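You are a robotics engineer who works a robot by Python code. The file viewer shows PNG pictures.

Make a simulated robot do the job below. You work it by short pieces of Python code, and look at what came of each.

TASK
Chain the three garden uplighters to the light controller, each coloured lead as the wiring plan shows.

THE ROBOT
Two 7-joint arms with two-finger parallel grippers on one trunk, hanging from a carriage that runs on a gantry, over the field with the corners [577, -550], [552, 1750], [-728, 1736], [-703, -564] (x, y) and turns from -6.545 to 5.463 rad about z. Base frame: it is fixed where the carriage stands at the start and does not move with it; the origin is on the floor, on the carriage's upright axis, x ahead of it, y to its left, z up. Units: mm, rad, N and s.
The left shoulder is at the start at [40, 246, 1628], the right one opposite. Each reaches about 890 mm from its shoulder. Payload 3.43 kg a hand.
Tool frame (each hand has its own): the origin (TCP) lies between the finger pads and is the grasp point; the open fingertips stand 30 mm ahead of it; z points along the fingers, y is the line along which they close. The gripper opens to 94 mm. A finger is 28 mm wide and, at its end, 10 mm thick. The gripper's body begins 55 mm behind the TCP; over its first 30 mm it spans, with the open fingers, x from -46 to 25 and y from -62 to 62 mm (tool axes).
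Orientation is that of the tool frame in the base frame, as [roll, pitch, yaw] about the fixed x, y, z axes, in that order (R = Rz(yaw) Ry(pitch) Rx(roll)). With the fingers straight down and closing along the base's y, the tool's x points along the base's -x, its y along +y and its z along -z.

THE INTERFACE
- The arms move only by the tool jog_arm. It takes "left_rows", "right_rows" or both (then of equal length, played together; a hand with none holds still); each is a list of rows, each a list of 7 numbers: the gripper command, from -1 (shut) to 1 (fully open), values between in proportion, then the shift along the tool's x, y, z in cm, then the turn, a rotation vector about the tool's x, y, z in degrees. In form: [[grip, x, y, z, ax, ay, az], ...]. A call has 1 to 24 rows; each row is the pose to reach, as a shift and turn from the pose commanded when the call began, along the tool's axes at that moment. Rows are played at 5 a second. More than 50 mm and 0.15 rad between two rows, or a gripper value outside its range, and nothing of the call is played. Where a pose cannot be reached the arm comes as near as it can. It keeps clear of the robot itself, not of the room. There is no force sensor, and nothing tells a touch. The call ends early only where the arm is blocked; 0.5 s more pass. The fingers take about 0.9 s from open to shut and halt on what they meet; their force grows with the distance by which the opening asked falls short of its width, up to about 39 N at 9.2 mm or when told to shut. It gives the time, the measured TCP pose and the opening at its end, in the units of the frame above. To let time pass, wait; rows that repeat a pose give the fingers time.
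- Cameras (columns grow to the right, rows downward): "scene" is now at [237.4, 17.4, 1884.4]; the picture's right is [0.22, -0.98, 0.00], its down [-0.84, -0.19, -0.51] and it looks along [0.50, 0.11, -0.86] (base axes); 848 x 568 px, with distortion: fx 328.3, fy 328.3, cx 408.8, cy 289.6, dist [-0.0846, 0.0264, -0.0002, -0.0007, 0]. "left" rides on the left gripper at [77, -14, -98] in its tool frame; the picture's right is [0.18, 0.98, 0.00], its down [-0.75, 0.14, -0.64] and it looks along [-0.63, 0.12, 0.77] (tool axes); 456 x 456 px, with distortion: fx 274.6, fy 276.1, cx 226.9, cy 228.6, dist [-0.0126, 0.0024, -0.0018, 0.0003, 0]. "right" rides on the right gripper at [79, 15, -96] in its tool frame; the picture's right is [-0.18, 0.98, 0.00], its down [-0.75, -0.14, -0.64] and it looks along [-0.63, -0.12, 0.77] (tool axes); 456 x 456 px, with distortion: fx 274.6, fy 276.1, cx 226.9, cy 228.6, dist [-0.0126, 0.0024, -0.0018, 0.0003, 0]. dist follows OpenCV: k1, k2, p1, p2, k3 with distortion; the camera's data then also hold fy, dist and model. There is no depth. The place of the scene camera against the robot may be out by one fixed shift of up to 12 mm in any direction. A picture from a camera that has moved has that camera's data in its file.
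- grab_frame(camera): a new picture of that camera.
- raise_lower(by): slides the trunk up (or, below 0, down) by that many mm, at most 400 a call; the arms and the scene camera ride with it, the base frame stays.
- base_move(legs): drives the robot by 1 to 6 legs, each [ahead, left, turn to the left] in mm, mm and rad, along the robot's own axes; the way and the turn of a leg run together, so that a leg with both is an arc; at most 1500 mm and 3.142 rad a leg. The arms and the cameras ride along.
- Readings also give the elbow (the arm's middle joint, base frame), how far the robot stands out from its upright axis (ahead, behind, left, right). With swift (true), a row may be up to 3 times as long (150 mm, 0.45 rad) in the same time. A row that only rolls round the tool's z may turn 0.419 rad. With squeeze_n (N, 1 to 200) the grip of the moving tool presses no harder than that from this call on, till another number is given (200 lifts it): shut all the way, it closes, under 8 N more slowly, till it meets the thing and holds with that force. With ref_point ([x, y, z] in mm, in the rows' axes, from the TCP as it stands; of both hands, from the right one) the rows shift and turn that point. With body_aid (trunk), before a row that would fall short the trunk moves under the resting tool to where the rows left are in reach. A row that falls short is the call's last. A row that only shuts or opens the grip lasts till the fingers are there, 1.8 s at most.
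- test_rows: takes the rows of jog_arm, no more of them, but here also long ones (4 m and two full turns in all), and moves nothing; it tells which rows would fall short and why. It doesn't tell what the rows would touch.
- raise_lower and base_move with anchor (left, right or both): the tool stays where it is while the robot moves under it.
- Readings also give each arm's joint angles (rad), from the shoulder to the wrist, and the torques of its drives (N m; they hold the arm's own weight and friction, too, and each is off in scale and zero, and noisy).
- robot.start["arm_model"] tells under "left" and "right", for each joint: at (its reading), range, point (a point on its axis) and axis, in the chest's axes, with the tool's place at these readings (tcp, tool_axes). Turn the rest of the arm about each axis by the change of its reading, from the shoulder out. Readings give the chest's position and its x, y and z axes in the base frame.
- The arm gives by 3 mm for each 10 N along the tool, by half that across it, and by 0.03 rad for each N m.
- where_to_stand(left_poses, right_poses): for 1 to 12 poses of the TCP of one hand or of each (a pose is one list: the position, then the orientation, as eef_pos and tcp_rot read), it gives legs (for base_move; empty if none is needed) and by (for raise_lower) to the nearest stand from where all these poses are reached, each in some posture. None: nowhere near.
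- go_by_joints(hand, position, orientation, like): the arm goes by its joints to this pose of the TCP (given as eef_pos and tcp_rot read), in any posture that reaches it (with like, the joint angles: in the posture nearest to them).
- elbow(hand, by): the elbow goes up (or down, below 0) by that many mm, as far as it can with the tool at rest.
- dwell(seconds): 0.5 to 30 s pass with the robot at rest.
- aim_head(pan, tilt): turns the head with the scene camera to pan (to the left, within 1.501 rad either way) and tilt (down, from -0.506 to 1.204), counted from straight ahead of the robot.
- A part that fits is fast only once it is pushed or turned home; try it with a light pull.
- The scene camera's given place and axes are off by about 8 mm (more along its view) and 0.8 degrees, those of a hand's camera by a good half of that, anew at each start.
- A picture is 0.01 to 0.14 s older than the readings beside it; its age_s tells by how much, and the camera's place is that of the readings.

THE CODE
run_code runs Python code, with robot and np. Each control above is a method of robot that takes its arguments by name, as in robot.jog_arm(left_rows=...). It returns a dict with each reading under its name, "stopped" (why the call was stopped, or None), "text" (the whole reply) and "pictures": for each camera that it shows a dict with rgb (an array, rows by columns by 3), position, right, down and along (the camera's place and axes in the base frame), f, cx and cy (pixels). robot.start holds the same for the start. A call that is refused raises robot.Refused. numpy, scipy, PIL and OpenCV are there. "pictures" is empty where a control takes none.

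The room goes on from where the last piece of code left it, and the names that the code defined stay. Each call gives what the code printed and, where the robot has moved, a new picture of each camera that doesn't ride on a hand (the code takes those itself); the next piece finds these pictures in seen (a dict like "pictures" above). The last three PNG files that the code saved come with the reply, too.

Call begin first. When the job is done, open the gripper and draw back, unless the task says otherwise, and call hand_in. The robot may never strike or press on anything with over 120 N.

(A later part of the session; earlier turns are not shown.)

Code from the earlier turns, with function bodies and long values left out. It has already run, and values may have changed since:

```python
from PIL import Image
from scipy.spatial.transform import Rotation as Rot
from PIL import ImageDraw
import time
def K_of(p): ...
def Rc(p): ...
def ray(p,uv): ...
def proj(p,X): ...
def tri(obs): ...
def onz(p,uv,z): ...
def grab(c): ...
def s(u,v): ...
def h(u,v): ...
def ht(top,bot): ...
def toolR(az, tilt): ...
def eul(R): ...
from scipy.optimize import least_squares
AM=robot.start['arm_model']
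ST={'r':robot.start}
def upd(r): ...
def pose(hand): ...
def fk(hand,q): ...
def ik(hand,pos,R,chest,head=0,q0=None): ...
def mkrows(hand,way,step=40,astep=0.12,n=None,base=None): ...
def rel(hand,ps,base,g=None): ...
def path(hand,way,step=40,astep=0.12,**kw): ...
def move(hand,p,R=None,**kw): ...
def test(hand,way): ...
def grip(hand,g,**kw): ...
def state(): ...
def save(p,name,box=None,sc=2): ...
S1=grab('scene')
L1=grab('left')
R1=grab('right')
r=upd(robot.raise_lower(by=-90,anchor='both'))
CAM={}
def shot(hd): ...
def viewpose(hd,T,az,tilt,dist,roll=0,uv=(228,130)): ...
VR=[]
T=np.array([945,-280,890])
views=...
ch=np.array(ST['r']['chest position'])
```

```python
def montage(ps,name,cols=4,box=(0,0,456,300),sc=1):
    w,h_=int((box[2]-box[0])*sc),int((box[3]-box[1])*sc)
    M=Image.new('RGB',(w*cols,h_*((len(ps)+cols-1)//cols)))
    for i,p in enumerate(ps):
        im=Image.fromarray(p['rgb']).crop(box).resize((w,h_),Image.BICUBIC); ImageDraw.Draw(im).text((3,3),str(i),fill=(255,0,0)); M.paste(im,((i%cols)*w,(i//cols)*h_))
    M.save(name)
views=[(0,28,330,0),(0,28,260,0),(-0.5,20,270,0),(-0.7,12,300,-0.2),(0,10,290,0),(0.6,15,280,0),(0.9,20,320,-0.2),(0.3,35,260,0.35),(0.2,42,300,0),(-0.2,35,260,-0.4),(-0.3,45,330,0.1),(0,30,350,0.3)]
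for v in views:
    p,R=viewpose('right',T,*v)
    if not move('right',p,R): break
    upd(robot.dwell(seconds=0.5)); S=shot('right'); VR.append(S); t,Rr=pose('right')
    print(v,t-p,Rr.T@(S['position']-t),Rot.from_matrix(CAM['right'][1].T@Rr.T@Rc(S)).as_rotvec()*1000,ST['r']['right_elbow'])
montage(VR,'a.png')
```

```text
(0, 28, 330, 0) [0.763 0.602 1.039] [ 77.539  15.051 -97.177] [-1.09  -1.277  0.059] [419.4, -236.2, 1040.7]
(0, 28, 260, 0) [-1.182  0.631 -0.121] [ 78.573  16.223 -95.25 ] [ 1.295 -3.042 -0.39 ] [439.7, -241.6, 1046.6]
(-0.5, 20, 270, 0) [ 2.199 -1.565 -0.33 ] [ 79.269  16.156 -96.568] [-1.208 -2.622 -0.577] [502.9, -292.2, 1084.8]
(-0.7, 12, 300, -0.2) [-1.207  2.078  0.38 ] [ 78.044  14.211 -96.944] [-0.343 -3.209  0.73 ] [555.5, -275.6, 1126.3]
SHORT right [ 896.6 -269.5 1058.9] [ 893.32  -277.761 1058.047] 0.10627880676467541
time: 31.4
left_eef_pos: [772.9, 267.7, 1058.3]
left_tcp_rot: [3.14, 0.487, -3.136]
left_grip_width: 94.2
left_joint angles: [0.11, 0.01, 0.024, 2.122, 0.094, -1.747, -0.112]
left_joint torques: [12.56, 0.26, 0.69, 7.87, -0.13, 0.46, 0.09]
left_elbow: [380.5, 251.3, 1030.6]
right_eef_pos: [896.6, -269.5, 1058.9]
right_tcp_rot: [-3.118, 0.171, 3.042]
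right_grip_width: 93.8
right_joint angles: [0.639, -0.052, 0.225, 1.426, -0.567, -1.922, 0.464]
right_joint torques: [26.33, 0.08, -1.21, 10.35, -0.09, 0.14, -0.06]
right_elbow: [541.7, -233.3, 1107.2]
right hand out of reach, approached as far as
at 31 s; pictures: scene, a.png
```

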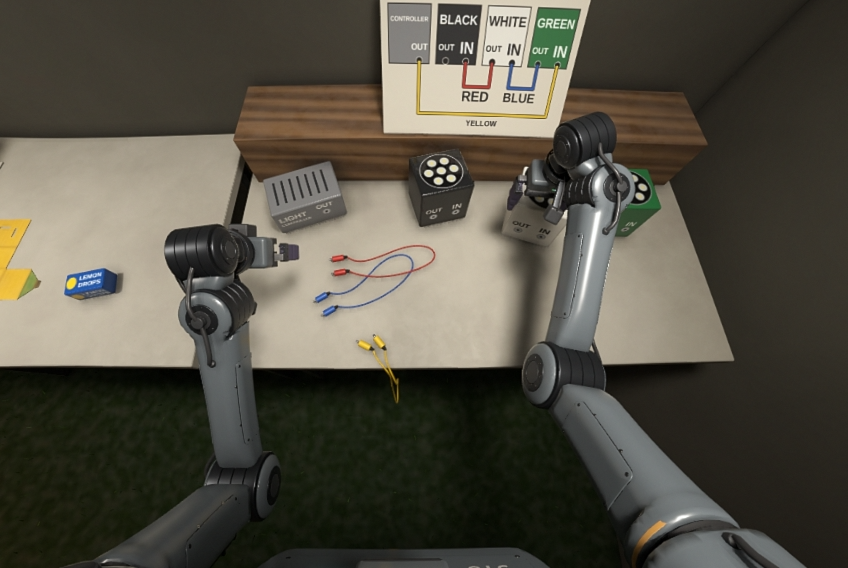

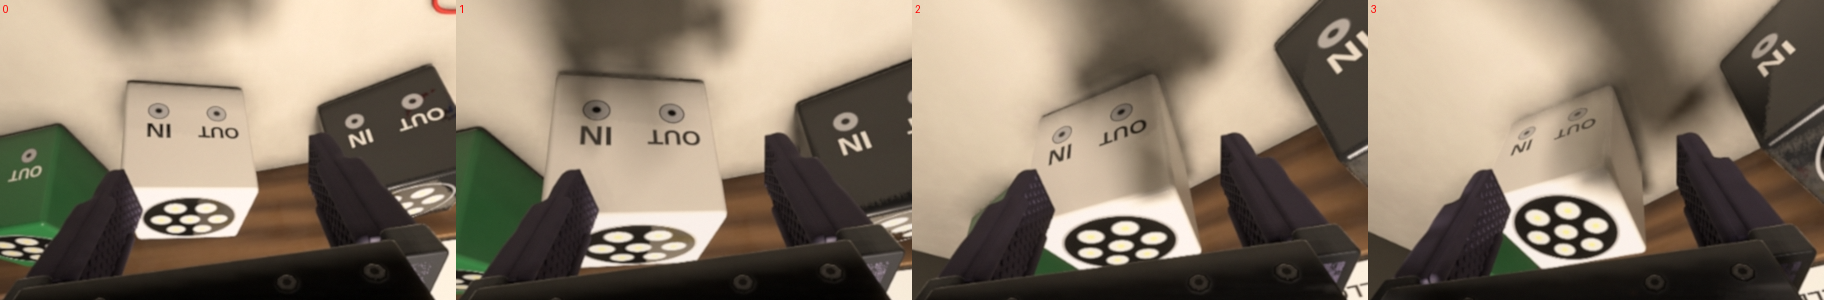

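```python
upd(robot.dwell(seconds=0.5)); VR.append(shot('right'))
views=[(0.3,28,290,0),(0.7,28,320,-0.3),(0.3,40,270,0.3),(0.2,45,300,0),(-0.2,38,260,-0.4),(-0.5,45,300,0.1),(0,34,350,0.3)]
for v in views:
    p,R=viewpose('right',T,*v)
    ok=move('right',p,R)
    upd(robot.dwell(seconds=0.5)); S=shot('right'); VR.append(S); t,Rr=pose('right')
    print(v,t-p,Rr.T@(S['position']-t),Rot.from_matrix(CAM['right'][1].T@Rr.T@Rc(S)).as_rotvec()*1000,ST['r']['right_elbow'])
montage(VR,'a.png')
```

```text
SHORT right [ 895.6 -270.6 1058.2] [ 847.773 -307.732 1033.852] 0.5047048014618782
time: 32.3
left_eef_pos: [772.6, 267.8, 1058.2]
left_tcp_rot: [3.138, 0.487, -3.137]
left_grip_width: 94.2
left_joint angles: [0.11, 0.01, 0.024, 2.122, 0.094, -1.747, -0.112]
left_joint torques: [12.44, 0.03, 0.03, 7.85, -0.1, 0.4, 0.11]
left_elbow: [380.5, 251.3, 1030.6]
right_eef_pos: [895.6, -270.6, 1058.2]
right_tcp_rot: [-3.121, 0.18, 3.048]
right_grip_width: 93.8
right_joint angles: [0.63, -0.054, 0.227, 1.44, -0.572, -1.918, 0.459]
right_joint torques: [26.34, -0.03, -1.05, 10.79, -0.12, 0.23, -0.02]
right_elbow: [537.7, -234.7, 1107.8]
right hand out of reach, approached as far as the
(0.3, 28, 290, 0) [48.127 37.232 24.448] [ 79.881  16.633 -96.823] [ 1.745 -2.92   0.652] [537.7, -234.7, 1107.8]
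SHORT right [ 895.9 -270.5 1058.3] [ 841.074 -346.669 1053.835] 1.0825836624180267
time: 33.0
left_eef_pos: [772.9, 267.8, 1058.3]
left_tcp_rot: [3.138, 0.487, -3.136]
left_grip_width: 94.2
left_joint angles: [0.11, 0.01, 0.024, 2.122, 0.094, -1.747, -0.112]
left_joint torques: [12.21, -0.04, 0.3, 7.29, -0.08, 0.44, 0.05]
left_elbow: [380.5, 251.3, 1030.6]
right_eef_pos: [895.9, -270.5, 1058.3]
right_tcp_rot: [-3.121, 0.18, 3.048]
right_grip_width: 93.8
right_joint angles: [0.63, -0.054, 0.227, 1.44, -0.572, -1.918, 0.459]
right_joint torques: [26.28, 0.54, -1.38, 10.15, -0.07, 0.25, -0.04]
right_elbow: [537.7, -234.7, 1107.8]
right hand out of reach, approached as far as th
(0.7, 28, 320, -0.3) [54.826 76.169  4.465] [ 79.864  16.631 -96.921] [ 1.636 -2.96   0.734] [537.7, -234.7, 1107.8]
(0.3, 40, 270, 0.3) [3.694 4.255 6.288] [ 78.893  15.941 -96.905] [4.123 0.354 2.839] [508.4, -165.0, 1096.2]
SHORT right [ 842.7 -319.2 1002.8] [ 799.613 -306.585 1002.23 ] 0.28450230362400436
time: 36.8
left_eef_pos: [772.9, 267.8, 1058.3]
left_tcp_rot: [3.138, 0.487, -3.136]
left_grip_width: 94.2
left_joint angles: [0.108, 0.01, 0.024, 2.121, 0.094, -1.744, -0.112]
left_joint torques: [12.28, 0.58, 0.21, 8.1, -0.11, 0.39, 0.06]
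left_elbow: [381.7, 252.9, 1029.1]
right_eef_pos: [842.7, -319.2, 1002.8]
right_tcp_rot: [2.842, 0.626, 3.082]
right_grip_width: 93.8
right_joint angles: [0.574, -0.312, 1.035, 1.642, -1.403, -1.541, 0.407]
right_joint torques: [21.26, 1.68, -5.52, 8.04, -0.13, 0.51, -0.09]
right_elbow: [508.4, -165.0, 1096.2]
right hand out of reach, approached as far as t
(0.2, 45, 300, 0) [ 43.087 -12.715   0.57 ] [ 79.113  16.42  -96.639] [ 1.328 -2.449  1.864] [508.4, -165.0, 1096.2]
(-0.2, 38, 260, -0.4) [-2.769 -0.188 -1.722] [ 77.068  15.121 -96.134] [ 0.728 -2.812  0.204] [445.8, -387.8, 1084.2]
(-0.5, 45, 300, 0.1) [ 3.131 -0.321 -0.236] [ 79.617  16.319 -96.338] [ 0.35  -3.394  0.838] [468.1, -432.4, 1122.1]
(0, 34, 350, 0.3) [-0.132  1.372  0.125] [ 77.799  14.263 -94.784] [-0.641 -1.031  0.619] [378.7, -192.1, 1033.2]
at 45 s; pictures: scene, a.png
```

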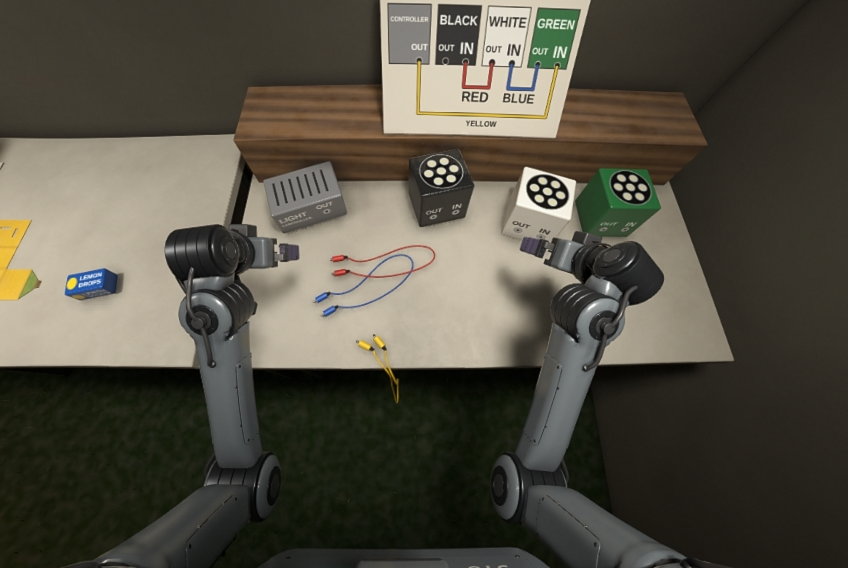

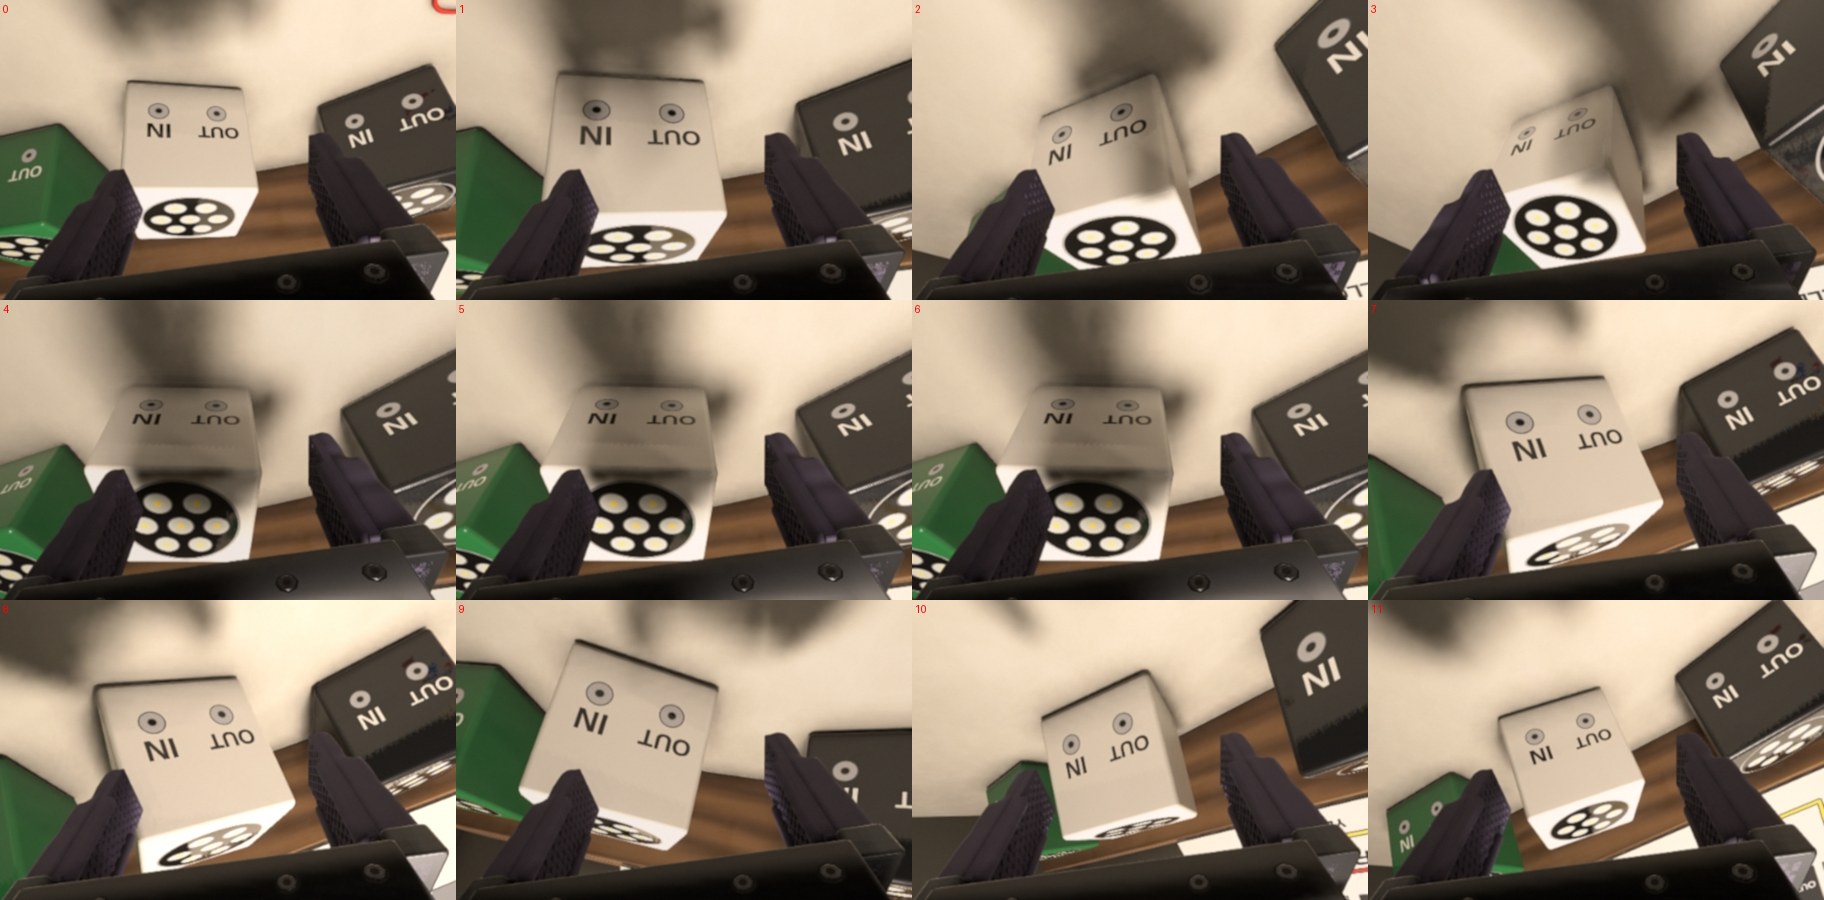

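```python
from scipy.ndimage import map_coordinates
from scipy.optimize import minimize
def m(i,u,v): return (VR[i],(u-456*(i%4),v-300*(i//4)))
F={}
F['wIN']=tri([m(0,158,111),m(1,596,110),m(2,1061,134),m(7,1519,422),m(9,599,693),m(10,1071,744)])
F['wOUT']=tri([m(0,216,113),m(1,671,113),m(2,1121,112),m(7,1589,414),m(9,671,715),m(10,1122,723)])
F['kIN']=tri([m(0,354,121),m(1,845,121),m(2,1333,33),m(7,1727,399),m(9,845,771),m(10,1311,647)])
F['kOUT']=tri([m(0,412,101),m(7,1785,371),m(11,1767,644)])
F['gOUT']=tri([m(0,28,156),m(4,25,471),m(9,459,696),m(11,1437,808)])
F['led']=tri([m(0,188,217),m(2,1121,245),m(3,1565,229),m(4,181,525)])
for k in F: print(k,F[k])
def rectify(p,X,n,half=14,st=0.25,gray=True):
    n=np.array(n,float); n/=np.linalg.norm(n)
    a=np.cross([0,0,1],n) if abs(n[2])<.9 else np.array([0,-1.,0]); a/=np.linalg.norm(a); b=np.cross(n,a)
    g=np.arange(-half,half+1e-6,st); A,B=np.meshgrid(g,-g)
    uv=proj(p,(np.array(X)+A[...,None]*a+B[...,None]*b).reshape(-1,3))
    im=p['rgb'].astype(float)
    if gray: out=map_coordinates(im.mean(2),[uv[:,1],uv[:,0]],order=3,mode='nearest').reshape(A.shape)
    else: out=np.stack([map_coordinates(im[...,c],[uv[:,1],uv[:,0]],order=1,mode='nearest').reshape(A.shape) for c in range(3)],-1)
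    return out,A,B,a,b
def radial(p,X,n,rmax=12,rmin=0,search=4):
    I,A,B,a,b=rectify(p,X,n,half=rmax+search+1,st=0.4)
    I=np.log(np.maximum(I,1)+15)
    def cost(c):
        r=np.hypot(A-c[0],B-c[1]); w=np.clip((rmax-r)/1.0,0,1)*np.clip((r-rmin+1)/1.0,0,1); mk=w>0
        rr=r[mk]; ww=np.sqrt(w[mk]); kn=np.arange(max(0,rmin-1),rmax+.7,.7)
        Bm=np.c_[np.maximum(0,1-np.abs(rr[:,None]-kn)/.7),(A[mk]-c[0]),(B[mk]-c[1])]*ww[:,None]; y=I[mk]*ww
        co=np.linalg.solve(Bm.T@Bm+1e-6*np.eye(Bm.shape[1]),Bm.T@y); res=y-Bm@co
        B0=np.c_[np.ones(mk.sum()),A[mk],B[mk]]*ww[:,None]; r0=y-B0@np.linalg.lstsq(B0,y,rcond=None)[0]
        return (res@res)/(r0@r0)
    gs=np.arange(-search,search+.1,1.0); best=min(((cost((x,y)),x,y) for x in gs for y in gs))
    o=minimize(cost,best[1:],method='Nelder-Mead',options=dict(xatol=0.01,fatol=1e-5,initial_simplex=np.array([best[1:],(best[1]+.5,best[2]),(best[1],best[2]+.5)])))
    return proj(p,np.array(X)+o.x[0]*a+o.x[1]*b),o.fun,o.x
def nrm(OUT,IN):
    d=IN-OUT; n=np.array([d[1],-d[0],0]); return n/np.linalg.norm(n)
nw=nrm(F['wOUT'][0],F['wIN'][0]); nk=nrm(F['kOUT'][0],F['kIN'][0]); print(nw,nk)
I=[rectify(VR[i],F[k][0],n,half=20,st=0.125,gray=False)[0] for i,k,n in [(1,'wIN',nw),(9,'wIN',nw),(2,'kIN',nk),(10,'kIN',nk)]]
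Image.fromarray(np.hstack(I).astype('uint8')).save('a.png')
Image.fromarray(rectify(VR[3],F['led'][0],[0,0,1],half=70,st=0.25,gray=False)[0].astype('uint8')).save('b.png')
```

```text
wIN (array([ 904.514, -342.47 ,  886.284]), [2.9, 0.5, 2.6, 2.1, 4.1, 3.6])
wOUT (array([ 923.509, -285.452,  885.517]), [2.5, 0.6, 2.7, 2.3, 4.4, 2.8])
kIN (array([ 975.871, -128.992,  884.663]), [2.5, 1.2, 3.9, 1.5, 4.7, 2.0])
kOUT (array([954.205, -75.751, 888.691]), [1.5, 0.7, 0.9])
gOUT (array([ 925.313, -509.448,  891.68 ]), [3.1, 2.5, 2.3, 3.5])
led (array([ 971.047, -334.313,  977.935]), [2.0, 3.5, 2.6, 0.3])
[-0.949  0.316  0.   ] [-0.926 -0.377  0.   ]
at 45 s; pictures: a.png, b.png
```

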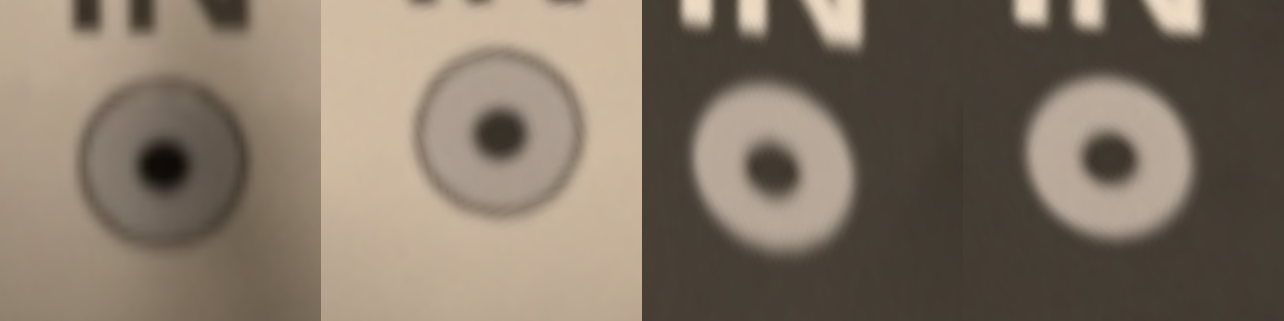

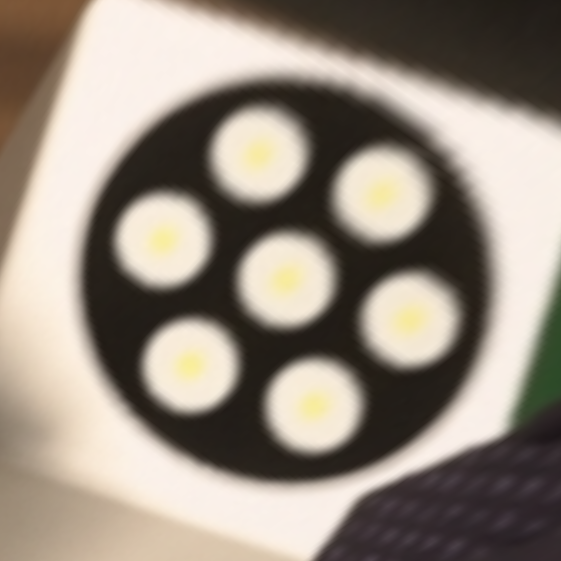

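```python
ng=np.array([-1,0,0.]); nk=np.array([-.96,-.27,0])
P3={k:v[0] for k,v in F.items()}; NN={'wIN':nw,'wOUT':nw,'kIN':nk,'kOUT':nk,'gOUT':ng,'led':np.array([0,0,1.])}
for j,(u,v) in enumerate([(259,153),(382,193),(410,319),(314,405),(190,365),(163,239)]):
    P3['led%d'%j]=F['led'][0]+np.array([0,-1,0])*(u-287)*.25+np.array([1,0,0])*(279-v)*.25; NN['led%d'%j]=np.array([0,0,1.])
CORR={'left':np.zeros(6),'right':np.zeros(6),'scene':np.zeros(6)}
def cc(p,x=None):
    x=CORR[p['cam']] if x is None else x
    R=Rc(p); U,_,Vt=np.linalg.svd(R); R=U@Vt
    R2=R@Rot.from_rotvec(x[3:6]/1000).as_matrix(); q=dict(p); q['position']=p['position']+R@x[:3]; q['right'],q['down'],q['along']=R2.T; return q
def detect(views,keys,thr=0.1,search=5):
    obs=[]
    for i,p in views:
        q=cc(p)
        for k in keys:
            if np.dot(P3[k]-q['position'],q['along'])<30: continue
            uv=proj(q,P3[k]); d=q['position']-P3[k]; d/=np.linalg.norm(d)
            if not(10<uv[0]<446 and 10<uv[1]<260) or np.dot(d,NN[k])<0.4: continue
            uv2,c,sh=radial(q,P3[k],NN[k],rmax=15 if k.startswith('led') else 12.5,search=search)
            if c<thr: obs.append((i,k,uv2,c))
    return obs
t0=time.time()
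obsR=detect([(i,p) for i,p in enumerate(VR) if i not in (5,6,8)],list(P3))
print(len(obsR),time.time()-t0)
def BA(V,obs,x0,fixed=(),verbose=True):
    keys=[k for k in sorted(set(o[1] for o in obs)) if k not in fixed and sum(o[1]==k for o in obs)>1]
    obs=[o for o in obs if o[1] in keys or o[1] in fixed]
    def f(x):
        Q={i:cc(V[i],x[:6]) for i in set(o[0] for o in obs)}; X=dict(P3); X.update({k:x[6+3*j:9+3*j] for j,k in enumerate(keys)})
        return np.r_[np.concatenate([proj(Q[i],X[k])-uv for i,k,uv,c in obs]),x[:3]/20,x[3:6]/40]
    o=least_squares(f,np.r_[x0,np.concatenate([P3[k] for k in keys]) if keys else []],loss='soft_l1',f_scale=0.4)
    res=o.fun[:-6].reshape(-1,2); cov=np.linalg.inv(o.jac.T@o.jac)*np.mean(res**2)
    print('corr',o.x[:6],'sd',np.sqrt(np.diag(cov))[:6],'rms',np.sqrt(np.mean(res**2)))
    if verbose:
        for i in sorted(set(o_[0] for o_ in obs)):
            rr=np.array([r_ for r_,o_ in zip(res,obs) if o_[0]==i]); print(i,len(rr),rr.mean(0),rr.std(0))
    return o.x[:6],{k:o.x[6+3*j:9+3*j] for j,k in enumerate(keys)}
x,X=BA(VR,obsR,np.zeros(6)); print(X)
```

```text
54 13.327463150024414
corr [-2.05  16.699 -1.202  9.529 25.491 10.099] sd [ 1.483  1.768  3.296  3.577  6.853 14.537] rms 0.6120449811919016
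0 9 [-0.016 -0.323] [0.153 0.41 ]
1 3 [ 0.122 -0.033] [0.18  0.075]
2 10 [-0.538 -0.152] [0.349 0.446]
3 9 [ 0.298 -0.355] [0.45  0.557]
4 8 [0.54 0.73] [0.291 0.442]
7 4 [-0.507  0.584] [0.858 0.456]
9 3 [-0.476 -1.516] [0.111 0.068]
10 3 [-0.128  0.537] [0.36  0.058]
11 4 [0.034 0.056] [0.074 0.036]
{'kIN': array([ 979.552, -123.957,  898.783]), 'kOUT': array([955.995, -69.963, 904.199]), 'led': array([ 975.221, -329.896,  995.358]), 'led0': array([1006.685, -324.169,  994.428]), 'led1': array([ 997.107, -353.675,  993.964]), 'led2': array([ 966.53 , -359.826,  994.624]), 'led3': array([ 945.371, -337.233,  994.953]), 'led4': array([ 954.246, -306.991,  995.948]), 'led5': array([ 985.123, -300.846,  995.346]), 'wIN': array([ 910.991, -340.768,  897.66 ]), 'wOUT': array([ 928.772, -282.781,  898.328])}
at 45 s; pictures: none, as the robot has not moved
```

```python
for o in obsR: 
    if not o[1].startswith('led'): print(o[0],o[1],o[2],round(o[3],3),o[2]-proj(cc(VR[o[0]],x),X.get(o[1],P3[o[1]])))
def BA2(V,obs,mode,intr=False,pnoise=None):
    keys=[k for k in sorted(set(o[1] for o in obs)) if sum(o[1]==k for o in obs)>1]
    obs=[o for o in obs if o[1] in keys]; ids=sorted(set(o[0] for o in obs)); nk_=len(keys)
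    def f(x):
        Q={}
        for j,i in enumerate(ids):
            p=dict(V[i])
            if mode=='tool':
                t,R=p['tool'][p['cam']]; p['position']=t+R@CAM[p['cam']][0]; p['right'],p['down'],p['along']=(R@CAM[p['cam']][1]).T
            q=cc(p,x[:6]+(x[9+3*nk_+6*j:15+3*nk_+6*j] if pnoise else 0))
            q['f']*=1+x[6]/100;q['fy']*=1+x[6]/100;q['cx']+=x[7];q['cy']+=x[8]; Q[i]=q
        X={k:x[9+3*j:12+3*j] for j,k in enumerate(keys)}
        r=[np.concatenate([proj(Q[i],X[k])-uv for i,k,uv,c in obs])/0.2,x[:3]/4,x[3:6]/8,x[6:9]/(2 if intr else .001)]
        if pnoise: r.append((x[9+3*nk_:].reshape(-1,6)/np.array([pnoise[0]]*3+[pnoise[1]]*3)).ravel())
        return np.concatenate(r)
    o=least_squares(f,np.r_[np.zeros(9),np.concatenate([P3[k] for k in keys]),np.zeros(6*len(ids) if pnoise else 0)],loss='soft_l1',f_scale=2)
    print(mode,intr,o.x[:9],'rms',np.sqrt(np.mean(o.fun[:2*len(obs)]**2))*.2,'cost',o.cost)
    if pnoise: print(o.x[9+3*nk_:].reshape(-1,6))
    return o.x[:9],{k:o.x[9+3*j:12+3*j] for j,k in enumerate(keys)}
for mode in ['cam','tool']:
    for intr in [False,True]: BA2(VR,obsR,mode,intr)
x2,X2=BA2(VR,obsR,'cam',True,(0.7,2)); print(X2)
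x2,X2=BA2(VR,obsR,'tool',True,(0.7,2)); print(X2)
```

```text
0 wIN [158.334 110.31 ] 0.01 [0.006 0.373]
0 wOUT [216.208 113.106] 0.012 [-0.111  0.256]
0 kIN [354.054 120.746] 0.007 [-0.102  0.237]
0 kOUT [411.878 100.857] 0.029 [-0.148  1.413]
0 gOUT [ 28.443 154.986] 0.01 [ 6.252 11.217]
1 wIN [140.177 109.352] 0.021 [-0.204  0.125]
1 wOUT [215.38  112.564] 0.015 [-0.29   0.033]
1 kIN [388.923 121.078] 0.005 [ 0.128 -0.06 ]
2 wIN [149.433 133.944] 0.03 [ 0.139 -0.186]
2 wOUT [208.743 111.542] 0.022 [0.056 0.297]
2 kIN [420.702  33.016] 0.013 [-0.036  1.431]
3 wOUT [209.037 113.496] 0.065 [-0.516 -0.09 ]
3 kIN [395.594  45.5  ] 0.037 [-1.493  1.86 ]
4 wIN [150.781 104.1  ] 0.043 [-0.314 -1.842]
4 kIN [387.727 109.335] 0.022 [-0.5   -0.517]
7 wIN [151.558 121.969] 0.009 [-0.175  0.066]
7 wOUT [221.166 113.934] 0.015 [ 0.152 -0.399]
7 kIN [359.472  98.838] 0.004 [ 1.978 -1.111]
7 kOUT [416.551  70.656] 0.015 [ 0.075 -0.894]
9 wIN [143.297  93.004] 0.009 [0.37  1.604]
9 wOUT [215.464 115.451] 0.018 [0.63  1.438]
9 kIN [388.605 170.486] 0.003 [0.428 1.507]
10 wIN [158.578 144.071] 0.006 [-0.162 -0.466]
10 wOUT [210.095 122.993] 0.004 [-0.088 -0.607]
10 kIN [398.425  46.766] 0.005 [ 0.635 -0.537]
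11 wIN [166.291 136.149] 0.006 [ 0.037 -0.071]
11 wOUT [217.071 120.325] 0.008 [-0.14  -0.057]
11 kIN [346.565  80.496] 0.005 [-0.066 -0.098]
11 kOUT [399.176  43.362] 0.018 [0.033 0.   ]
cam False [-2.05  16.699 -1.202  9.529 25.49  10.1    0.     0.    -0.   ] rms 0.6120456367644329 cost 256.7679499788644
cam True [-1.829 16.88  -0.415 17.557 19.776 18.455  3.933 -0.882  1.117] rms 0.5735664480144329 cost 237.3402881234858
tool False [  0.032   6.361  -0.785 -11.964  19.064  -8.523  -0.     -0.     -0.   ] rms 0.512454254925582 cost 203.52827604893938
tool True [ -0.018   6.672  -1.439  -4.555  22.554 -10.94   -2.254   0.763  -4.327] rms 0.484456025576691 cost 195.75248945506235
cam True [ 3.517  8.468  0.586 -3.514  3.556  5.85   0.146 -0.741 -0.481] rms 0.05482263683879023 cost 13.067119627648427
[[ 0.551 -0.558 -0.007  1.309  1.274  0.881]
 [-0.173  0.438 -0.478 -0.502  0.182  0.309]
 [-0.816  0.109 -0.256 -0.091 -0.868  0.392]
 [ 0.368 -0.114  0.251  0.135  0.845 -0.399]
 [ 0.712  0.785  0.14  -1.571  0.36  -0.698]
 [-0.338  0.066  0.527 -0.703 -1.517 -0.44 ]
 [-0.068 -0.323 -0.244  0.715  0.182 -0.214]
 [-0.409  0.123  0.492 -0.705 -1.175 -0.233]
 [ 0.265 -0.279 -0.389  1.19   0.867  0.767]]
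{'kIN': array([ 978.523, -127.072,  896.361]), 'kOUT': array([962.92 , -69.562, 896.721]), 'led': array([ 974.923, -328.732,  990.839]), 'led0': array([1005.547, -322.52 ,  990.666]), 'led1': array([ 995.962, -352.077,  990.541]), 'led2': array([ 965.586, -358.677,  990.506]), 'led3': array([ 944.823, -335.476,  990.529]), 'led4': array([ 954.083, -305.529,  991.009]), 'led5': array([ 984.931, -299.575,  990.572]), 'wIN': array([ 908.911, -338.686,  895.707]), 'wOUT': array([ 927.44 , -281.841,  895.84 ])}
tool True [ 2.975  6.162  0.683 -4.54   3.247  3.152 -0.222 -0.409 -0.709] rms 0.05469246982171877 cost 10.477793115239578
[[ 0.497  0.511 -0.257 -0.642  2.028  0.388]
 [ 0.301 -0.399  0.122  0.682  0.27  -0.087]
 [-0.254  0.09  -0.482 -0.244 -0.326 -0.496]
 [-0.251  0.757  0.5   -1.543 -0.503 -0.164]
 [-0.208  0.051  0.072 -0.368 -1.192  0.006]
 [ 0.069 -0.218 -0.733  1.124  1.114  0.413]
 [ 0.033 -0.003  0.488 -0.246 -0.127 -0.251]
 [-0.134 -0.354 -0.109  0.99  -0.631  0.52 ]
 [ 0.058 -0.193  0.375 -0.061 -0.236 -0.133]]
{'kIN': array([ 978.226, -127.093,  895.213]), 'kOUT': array([962.938, -68.959, 894.978]), 'led': array([ 975.25 , -329.639,  990.588]), 'led0': array([1006.119, -323.385,  990.341]), 'led1': array([ 996.579, -353.18 ,  990.274]), 'led2': array([ 965.959, -359.8  ,  990.311]), 'led3': array([ 944.992, -336.461,  990.289]), 'led4': array([ 954.196, -306.316,  990.719]), 'led5': array([ 985.21 , -300.277,  990.266]), 'wIN': array([ 908.779, -339.989,  895.132]), 'wOUT': array([ 927.307, -282.836,  895.067])}
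at 45 s; pictures: none, as the robot has not moved
```

```python
def avgmount(V):
    ts=[];Rs=[]
    for p in V:
        t,R=p['tool'][p['cam']]; ts.append(R.T@(p['position']-t)); Rs.append(R.T@Rc(p))
    return np.mean(ts,0),Rot.from_matrix(np.array(Rs)).mean().as_matrix()
CAM['right']=avgmount(VR); print(CAM['right'])
def chest(): 
    r=ST['r']; return np.array(r['chest position']),r['robot x, y, heading'][2]
def best_ik(hd,p,R,ch=None,hdg=None,n=5):
    if ch is None: ch,hdg=chest()
    rg=np.array(AM[hd]['range']); out=[]; rs=np.random.RandomState(0)
    for q0 in [np.array(ST['r'][hd+'_joint angles'])]+[np.array(AM[hd]['at'])+rs.randn(7)*.5 for _ in range(n-1)]:
        q,e,m_,el=ik(hd,p,R,ch,hdg,q0); out.append((e>1,-round(m_,1),len(out),q,e,m_,el))
    out.sort(key=lambda t:t[:3]); return out[0][3:]
def goj(hd,p,R,q=None):
    if q is None: q=best_ik(hd,p,R)[0]
    r=upd(robot.go_by_joints(hand=hd,position=[float(v) for v in p],orientation=[float(v) for v in eul(R)],like=[float(v) for v in q])); return r
move('right',[700,-380,1060],toolR(0,30))
TL=np.array([970,-70,905])
lv=[(-0.3,30,340,0),(-0.7,30,300,0),(-0.1,25,280,0),(0.2,32,270,-0.3),(-0.3,45,280,0.3),(-0.8,20,320,0.2),(-0.2,16,290,0)]
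for v in lv:
    p,R=viewpose('left',TL,*v); q,e,m_,el=best_ik('left',p,R,n=1); print(v,p,round(e,1),round(m_,2),el,test('left',[(p,R)]))
```

```text
(array([ 78.78 ,  15.59 , -96.356]), array([[-0.184, -0.754, -0.631],
       [ 0.983, -0.141, -0.118],
       [ 0.   , -0.642,  0.767]]))
(-0.3, 30, 340, 0) [ 831.082  -34.517 1079.039] 0.0 0.29 [ 493.015  193.308 1080.294] every row is in reach
(-0.7, 30, 300, 0) [ 880.911   -0.876 1053.329] 0.0 0.1 [ 502.885  148.217 1099.73 ] left hand would fall short: row 1 (row 1: the arm would meet the robot's body; short by 109.0 mm and 0.279 rad; another posture of the arm reaches the last pose; with body_aid the robot looks for a place from which the rows are in reach)
(-0.1, 25, 280, 0) [ 884.879  -64.684 1048.448] 0.0 0.2 [ 547.981  166.126 1131.972] every row is in reach
(0.2, 32, 270, -0.3) [ 872.805  -80.343 1028.145] 0.0 0.32 [ 546.578  196.862 1121.935] every row is in reach
(-0.3, 45, 280, 0.3) [ 842.867  -46.998 1010.638] 0.0 0.63 [ 565.529  296.985 1141.409] every row is in reach
(-0.8, 20, 320, 0.2) [ 892.21   -10.13  1085.958] 0.0 0.12 [ 533.625  144.69  1126.442] left hand would fall short: row 1 (row 1: the arm would meet the robot's body; short by 256.0 mm and 0.82 rad; another posture of the arm reaches the last pose; with body_aid the robot looks for a place from which the rows are in reach)
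(-0.2, 16, 290, 0) [ 902.991  -60.362 1068.097] 0.0 0.09 [ 556.281  133.35  1155.7  ] every row is in reach
at 46 s; pictures: scene
```

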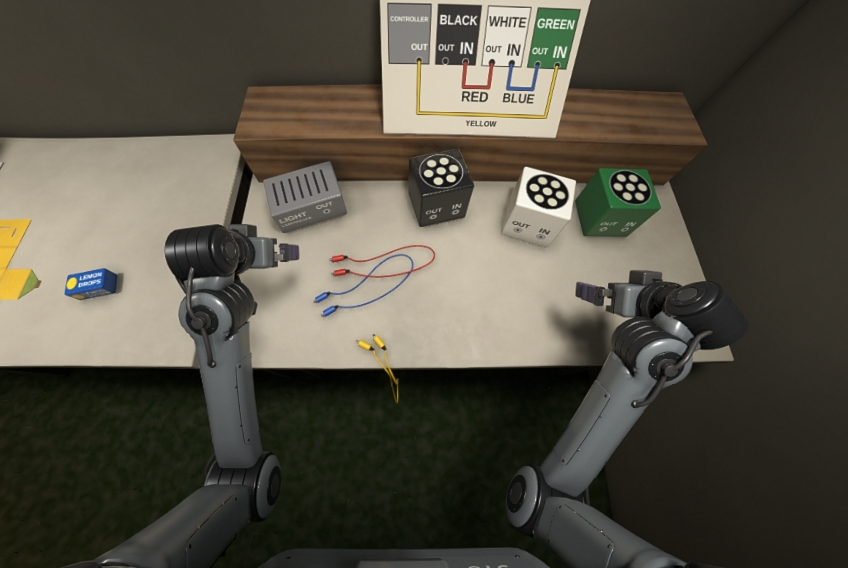

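```python
VL=[]
move('left',[820,120,1060],toolR(-0.2,32))
r=upd(robot.elbow(hand='left',by=50)); state()
lv=[(-0.3,32,340,0),(-0.7,35,300,0),(-0.9,25,320,0.2),(-0.3,45,280,0.3),(0.2,36,270,-0.3),(0.3,28,330,0.1),(-0.1,25,280,0),(-0.2,16,290,0)]
for v in lv:
    p,R=viewpose('left',TL,*v); tx=test('left',[(p,R)])
    if not tx.startswith('every'): print(v,tx); continue
    move('left',p,R); upd(robot.dwell(seconds=0.5)); VL.append(shot('left')); print(v,ST['r']['left_joint angles'],ST['r']['left_elbow'])
montage(VL,'a.png')
```

```text
time 49.5; robot x, y, heading [273.0, -1.3, 0.007]; chest position [274.0, 1.4, 1363.2]; stands out [585.0, 94.0, 350.0, 447.0]; 
left [820.2, 120.3, 1061.7] [-3.138, 0.559, 2.94] 94.2 q [0.487, 0.162, -0.726, 1.827, 1.412, -1.731, -0.836] elb [489.4, 284.8, 1074.6]
right [698.5, -381.8, 1058.8] [-3.138, 0.522, -3.141] 93.8 q [0.031, -0.117, 0.403, 2.276, 0.396, -1.794, -0.794] elb [354.8, -218.9, 1027.9]
(-0.3, 32, 340, 0) [0.565, -0.113, -0.852, 1.604, 1.133, -1.627, -0.539] [509.8, 184.4, 1093.8]
(-0.7, 35, 300, 0) [0.503, -0.176, -0.094, 1.487, -1.14, -1.346, 0.628] [499.0, 181.5, 1087.8]
(-0.9, 25, 320, 0.2) [1.408, 0.298, -1.44, 1.306, -1.169, -0.262, 1.389] [640.0, 317.8, 1313.3]
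(-0.3, 45, 280, 0.3) [1.192, 0.204, -1.557, 1.536, -0.909, -1.04, 1.937] [628.2, 286.2, 1240.1]
(0.2, 36, 270, -0.3) [0.946, -0.031, -1.077, 1.232, -0.988, -1.297, 2.464] [594.9, 208.9, 1178.7]
(0.3, 28, 330, 0.1) [0.955, -0.389, -0.604, 0.885, -1.227, -1.71, 2.11] [579.1, 103.3, 1204.9]
(-0.1, 25, 280, 0) [0.906, -0.166, -0.616, 1.058, -1.253, -1.384, 1.772] [590.4, 174.4, 1179.1]
(-0.2, 16, 290, 0) [1.054, -0.264, -0.394, 0.745, -1.297, -1.415, 1.564] [608.2, 146.9, 1228.4]
at 68 s; pictures: scene, a.png
```

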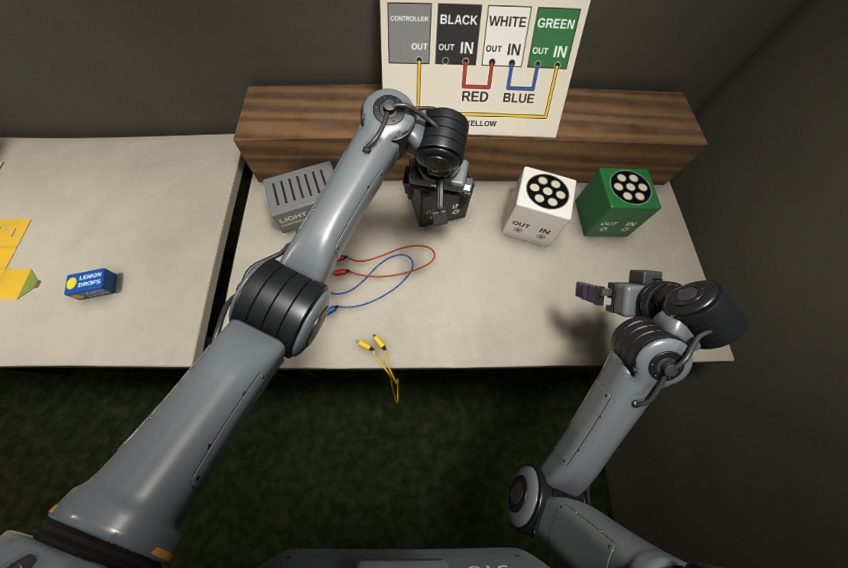

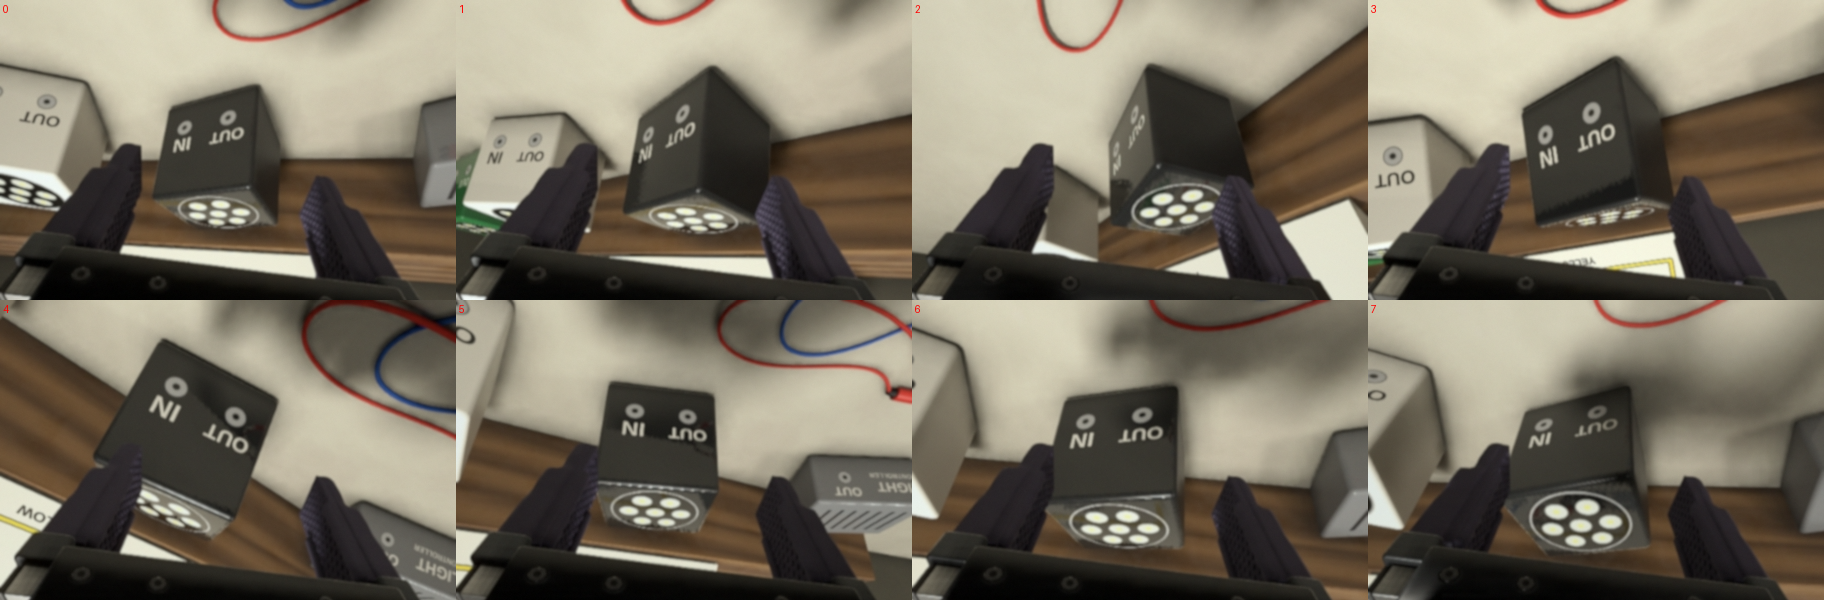

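```python
def proj(p,X):
    X=np.array(X,float); c=(X-p['position'])@Rc(p); x=c[...,0]/c[...,2]; y=c[...,1]/c[...,2]
    k1,k2,p1,p2,k3=p['dist']; r2=x*x+y*y; d=1+k1*r2+k2*r2*r2+k3*r2**3
    return np.stack([p['cx']+p['f']*(x*d+2*p1*x*y+p2*(r2+2*x*x)),p['cy']+p.get('fy',p['f'])*(y*d+p1*(r2+2*y*y)+2*p2*x*y)],-1)
CAM['left']=avgmount(VL); print(CAM['left'])
def merged(p):
    # mean of the two noisy readings of the pose (picture's and tool's)
    if p.get('m') or p['cam']=='scene': return p
    q=dict(p); t,R=p['tool'][p['cam']]; ct,cR=CAM[p['cam']]
    q['position']=(p['position']+t+R@ct)/2; Rm=Rot.from_matrix(np.array([Rc(p),R@cR])).mean().as_matrix(); q['right'],q['down'],q['along']=Rm.T; q['m']=True; return q
VR=[merged(p) for p in VR]; VL=[merged(p) for p in VL]
P3.update(X2); CORR['right']=(x2[:6]).copy()
NN['kIN']=NN['kOUT']=nk=nrm(P3['kOUT'],P3['kIN']); NN['wIN']=NN['wOUT']=nw=nrm(P3['wOUT'],P3['wIN'])
def ml(i,u,v): return (VL[i],(u-456*(i%4),v-300*(i//4)))
for k,l in [('kIN',[(0,184,128),(1,648,134),(3,1545,134),(4,176,386),(5,634,411),(6,1086,421)]),('kOUT',[(0,228,117),(1,682,114),(3,1591,112),(4,235,416),(5,688,416),(6,1142,414)])]:
    print(k,tri([ml(*a) for a in l]),P3[k])
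# first guess for left from known points
man=[(0,'kIN',184,128),(1,'kIN',648,134),(3,'kIN',1545,134),(4,'kIN',176,386),(5,'kIN',634,411),(6,'kIN',1086,421),(0,'kOUT',228,117),(1,'kOUT',682,114),(3,'kOUT',1591,112),(4,'kOUT',235,416),(5,'kOUT',688,416),(6,'kOUT',1142,414),(0,'wOUT',46,101),(1,'wOUT',535,140),(1,'wIN',499,142),(3,'wOUT',1392,156)]
x,_=BA(VL,[(i,k,np.array(ml(i,u,v)[1]),0) for i,k,u,v in man],np.zeros(6),fixed=('kIN','kOUT','wIN','wOUT'),verbose=False); CORR['left']=x
def mlc(i,u,v): a=ml(i,u,v); return (cc(a[0]),a[1])
P3['kled']=tri([mlc(0,218,213),mlc(2,1177,208),mlc(5,652,512),mlc(7,1580,524)])[0]; NN['kled']=np.array([0,0,1.])
for j in range(6):
    a=np.arctan2(-nk[1],-nk[0])-np.arctan2(-nw[1],-nw[0]); P3['kled%d'%j]=P3['kled']+Rot.from_euler('z',a).apply(P3['led%d'%j]-P3['led']); NN['kled%d'%j]=NN['kled']
print(P3['kled'],tri([mlc(4,387,539),mlc(5,844,477)]))
P3['gOUT']=tri([(cc(a),b) for a,b in [m(0,28,156),m(4,25,471),m(9,459,696),m(11,1437,808)]])[0]; print(P3['gOUT'])
def detect(views,keys,thr=0.1,search=3):
    obs=[]
    for i,p in views:
        q=cc(p)
        for k in keys:
            if np.dot(P3[k]-q['position'],q['along'])<30: continue
            uv=proj(q,P3[k]); d=q['position']-P3[k]; d/=np.linalg.norm(d)
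            if not(12<uv[0]<444 and 12<uv[1]<260) or np.dot(d,NN[k])<0.4: continue
            uv2,c,sh=radial(q,P3[k],NN[k],rmax=15 if 'led' in k else 12.5,search=search)
            if c<thr: obs.append((i,k,uv2,c))
    return obs
V=[p for i,p in enumerate(VR) if i not in (5,6,8)]+VL
OBS=detect(list(enumerate(V)),list(P3),thr=0.06); print(len(OBS))
from scipy.sparse import lil_matrix
def BA3(V,obs,fitcam=True):
    keys=[k for k in sorted(set(o[1] for o in obs)) if sum(o[1]==k for o in obs)>1]
    obs=[o for o in obs if o[1] in keys]; ids=sorted(set(o[0] for o in obs)); n=len(keys)
    by={i:([keys.index(o[1]) for o in obs if o[0]==i],np.array([o[2] for o in obs if o[0]==i])) for i in ids}
    c0=np.r_[CORR['left'],CORR['right']]
    def f(x):
        X=x[12:12+3*n].reshape(-1,3); D=x[12+3*n:].reshape(-1,6); r=[]
        for j,i in enumerate(ids):
            q=cc(V[i],(x[:6] if V[i]['cam']=='left' else x[6:12])+D[j]); r.append((proj(q,X[by[i][0]])-by[i][1]).ravel()/0.12)
        return np.concatenate(r+[(x[:12]/np.array([4,4,4,6,6,6]*2)) if fitcam else (x[:12]-c0)*100,(D/np.array([.45]*3+[1.1]*3)).ravel()])
    o=least_squares(f,np.r_[c0,np.concatenate([P3[k] for k in keys]),np.zeros(6*len(ids))],loss='soft_l1',f_scale=2.5)
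    sd=np.sqrt(np.diag(np.linalg.inv(o.jac.T@o.jac)))
    print('L',o.x[:6],sd[:6]);print('R',o.x[6:12],sd[6:12]); print('rms',np.sqrt(np.mean(o.fun[:2*len(obs)]**2))*.12,'pose sd',o.x[12+3*n:].reshape(-1,6).std(0))
    return o.x[:12],{k:o.x[12+3*j:15+3*j] for j,k in enumerate(keys)}
x,X=BA3(V,OBS)
for k in X: print(k,X[k])
```

```text
(array([ 77.592, -15.339, -98.272]), array([[ 0.183, -0.754, -0.631],
       [ 0.983,  0.14 ,  0.119],
       [-0.001, -0.642,  0.767]]))
kIN (array([ 978.46 , -126.09 ,  892.591]), [0.3, 0.9, 0.3, 1.4, 1.1, 1.8]) [ 978.226 -127.093  895.213]
kOUT (array([962.162, -69.438, 893.015]), [0.9, 0.3, 0.2, 2.2, 0.5, 1.4]) [962.938 -68.959 894.978]
corr [ 2.372  4.777 -4.992  1.822 -7.269 -0.344] sd [2.116 2.609 2.378 8.111 6.306 4.415] rms 0.682723077290726
[1031.563  -83.71   986.753] (array([975.939, 194.716, 898.91 ]), [0.2, 0.2])
[ 934.633 -512.548  892.524]
90
L [ 1.553  4.797 -6.641 -0.173 -2.309 -0.001] [0.944 1.032 1.135 2.338 2.523 2.323]
R [ 3.656  8.351  0.551 -5.417  7.426  2.012] [0.946 0.882 0.939 1.767 2.418 2.316]
rms 0.03333392812974732 pose sd [0.315 0.268 0.237 0.44  0.495 0.465]
kIN [ 978.137 -126.322  895.468]
kOUT [962.47  -68.566 895.479]
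kled [1028.577  -81.768  989.993]
kled0 [1050.3    -59.774  990.055]
kled1 [1057.661  -89.582  990.389]
kled2 [1036.572 -111.757  989.999]
kled3 [1006.387 -103.704  990.21 ]
kled4 [998.535 -73.674 990.052]
kled5 [1019.971  -51.72   990.328]
led [ 975.704 -328.694  990.28 ]
led0 [1006.329 -322.272  990.113]
led1 [ 996.559 -351.719  990.319]
led2 [ 966.118 -358.356  990.311]
led3 [ 945.214 -335.135  990.377]
led4 [ 954.891 -305.641  990.254]
led5 [ 985.285 -299.113  990.247]
wIN [ 909.134 -338.677  895.499]
wOUT [ 927.468 -281.68   895.458]
at 68 s; pictures: none, as the robot has not moved
```

```python
CORR['left']=x[:6].copy(); CORR['right']=x[6:12].copy(); P3.update(X)
_shot=shot
def shot(hd): return merged(_shot(hd))
VP=[]
def look(hd,T,*v,lst=None,**kw):
    p,R=viewpose(hd,T,*v,**kw); tx=test(hd,[(p,R)])
    if not tx.startswith('every'): print(v,p,tx); return None
    move(hd,p,R); upd(robot.dwell(seconds=0.5)); S=shot(hd); print(v,p,ST['r'][hd+'_joint angles'],ST['r'][hd+'_elbow'])
    if lst is not None: lst.append(S)
    return S
look('left',(975,200,895),0.3,30,280,0,lst=VP)
look('left',(975,200,895),-0.3,35,260,0,lst=VP)
look('left',(850,175,855),-0.3,20,230,0,lst=VP)
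look('left',(850,175,855),0.3,10,230,0,lst=VP)
look('left',(780,190,855),0.0,5,250,0,lst=VP)
look('left',(780,190,855),-0.9,15,250,0,lst=VP)
montage(VP,'a.png',cols=3,sc=1.4)
```

```text
(0.3, 30, 280, 0) [ 883.081  167.683 1028.609] [0.541, 0.099, -0.227, 1.543, -1.112, -1.614, 1.593] [511.7, 274.0, 1085.5]
(-0.3, 35, 260, 0) [ 886.116  225.036 1008.143] [0.508, 0.419, -0.253, 1.571, -1.182, -0.974, 1.187] [487.8, 376.8, 1105.1]
(-0.3, 20, 230, 0) [811.043 186.728 965.219] [0.663, 0.532, -0.66, 1.602, -1.461, -0.864, 1.775] [519.3, 402.4, 1141.3]
(0.3, 10, 230, 0) [830.1   168.522 970.609] [1.173, 0.471, -1.333, 1.372, -1.461, -0.518, 2.681] [608.5, 377.3, 1246.6]
(0.0, 5, 250, 0) [760.828 188.331 990.091] [1.278, 0.646, -1.489, 1.684, -1.459, -0.312, 2.576] [586.7, 426.8, 1282.2]
(-0.9, 15, 250, 0) [752.374 222.128 984.71 ] [1.356, 0.901, -1.67, 1.847, -1.077, -0.201, 1.541] [539.4, 494.0, 1307.2]
at 80 s; pictures: scene, a.png
```

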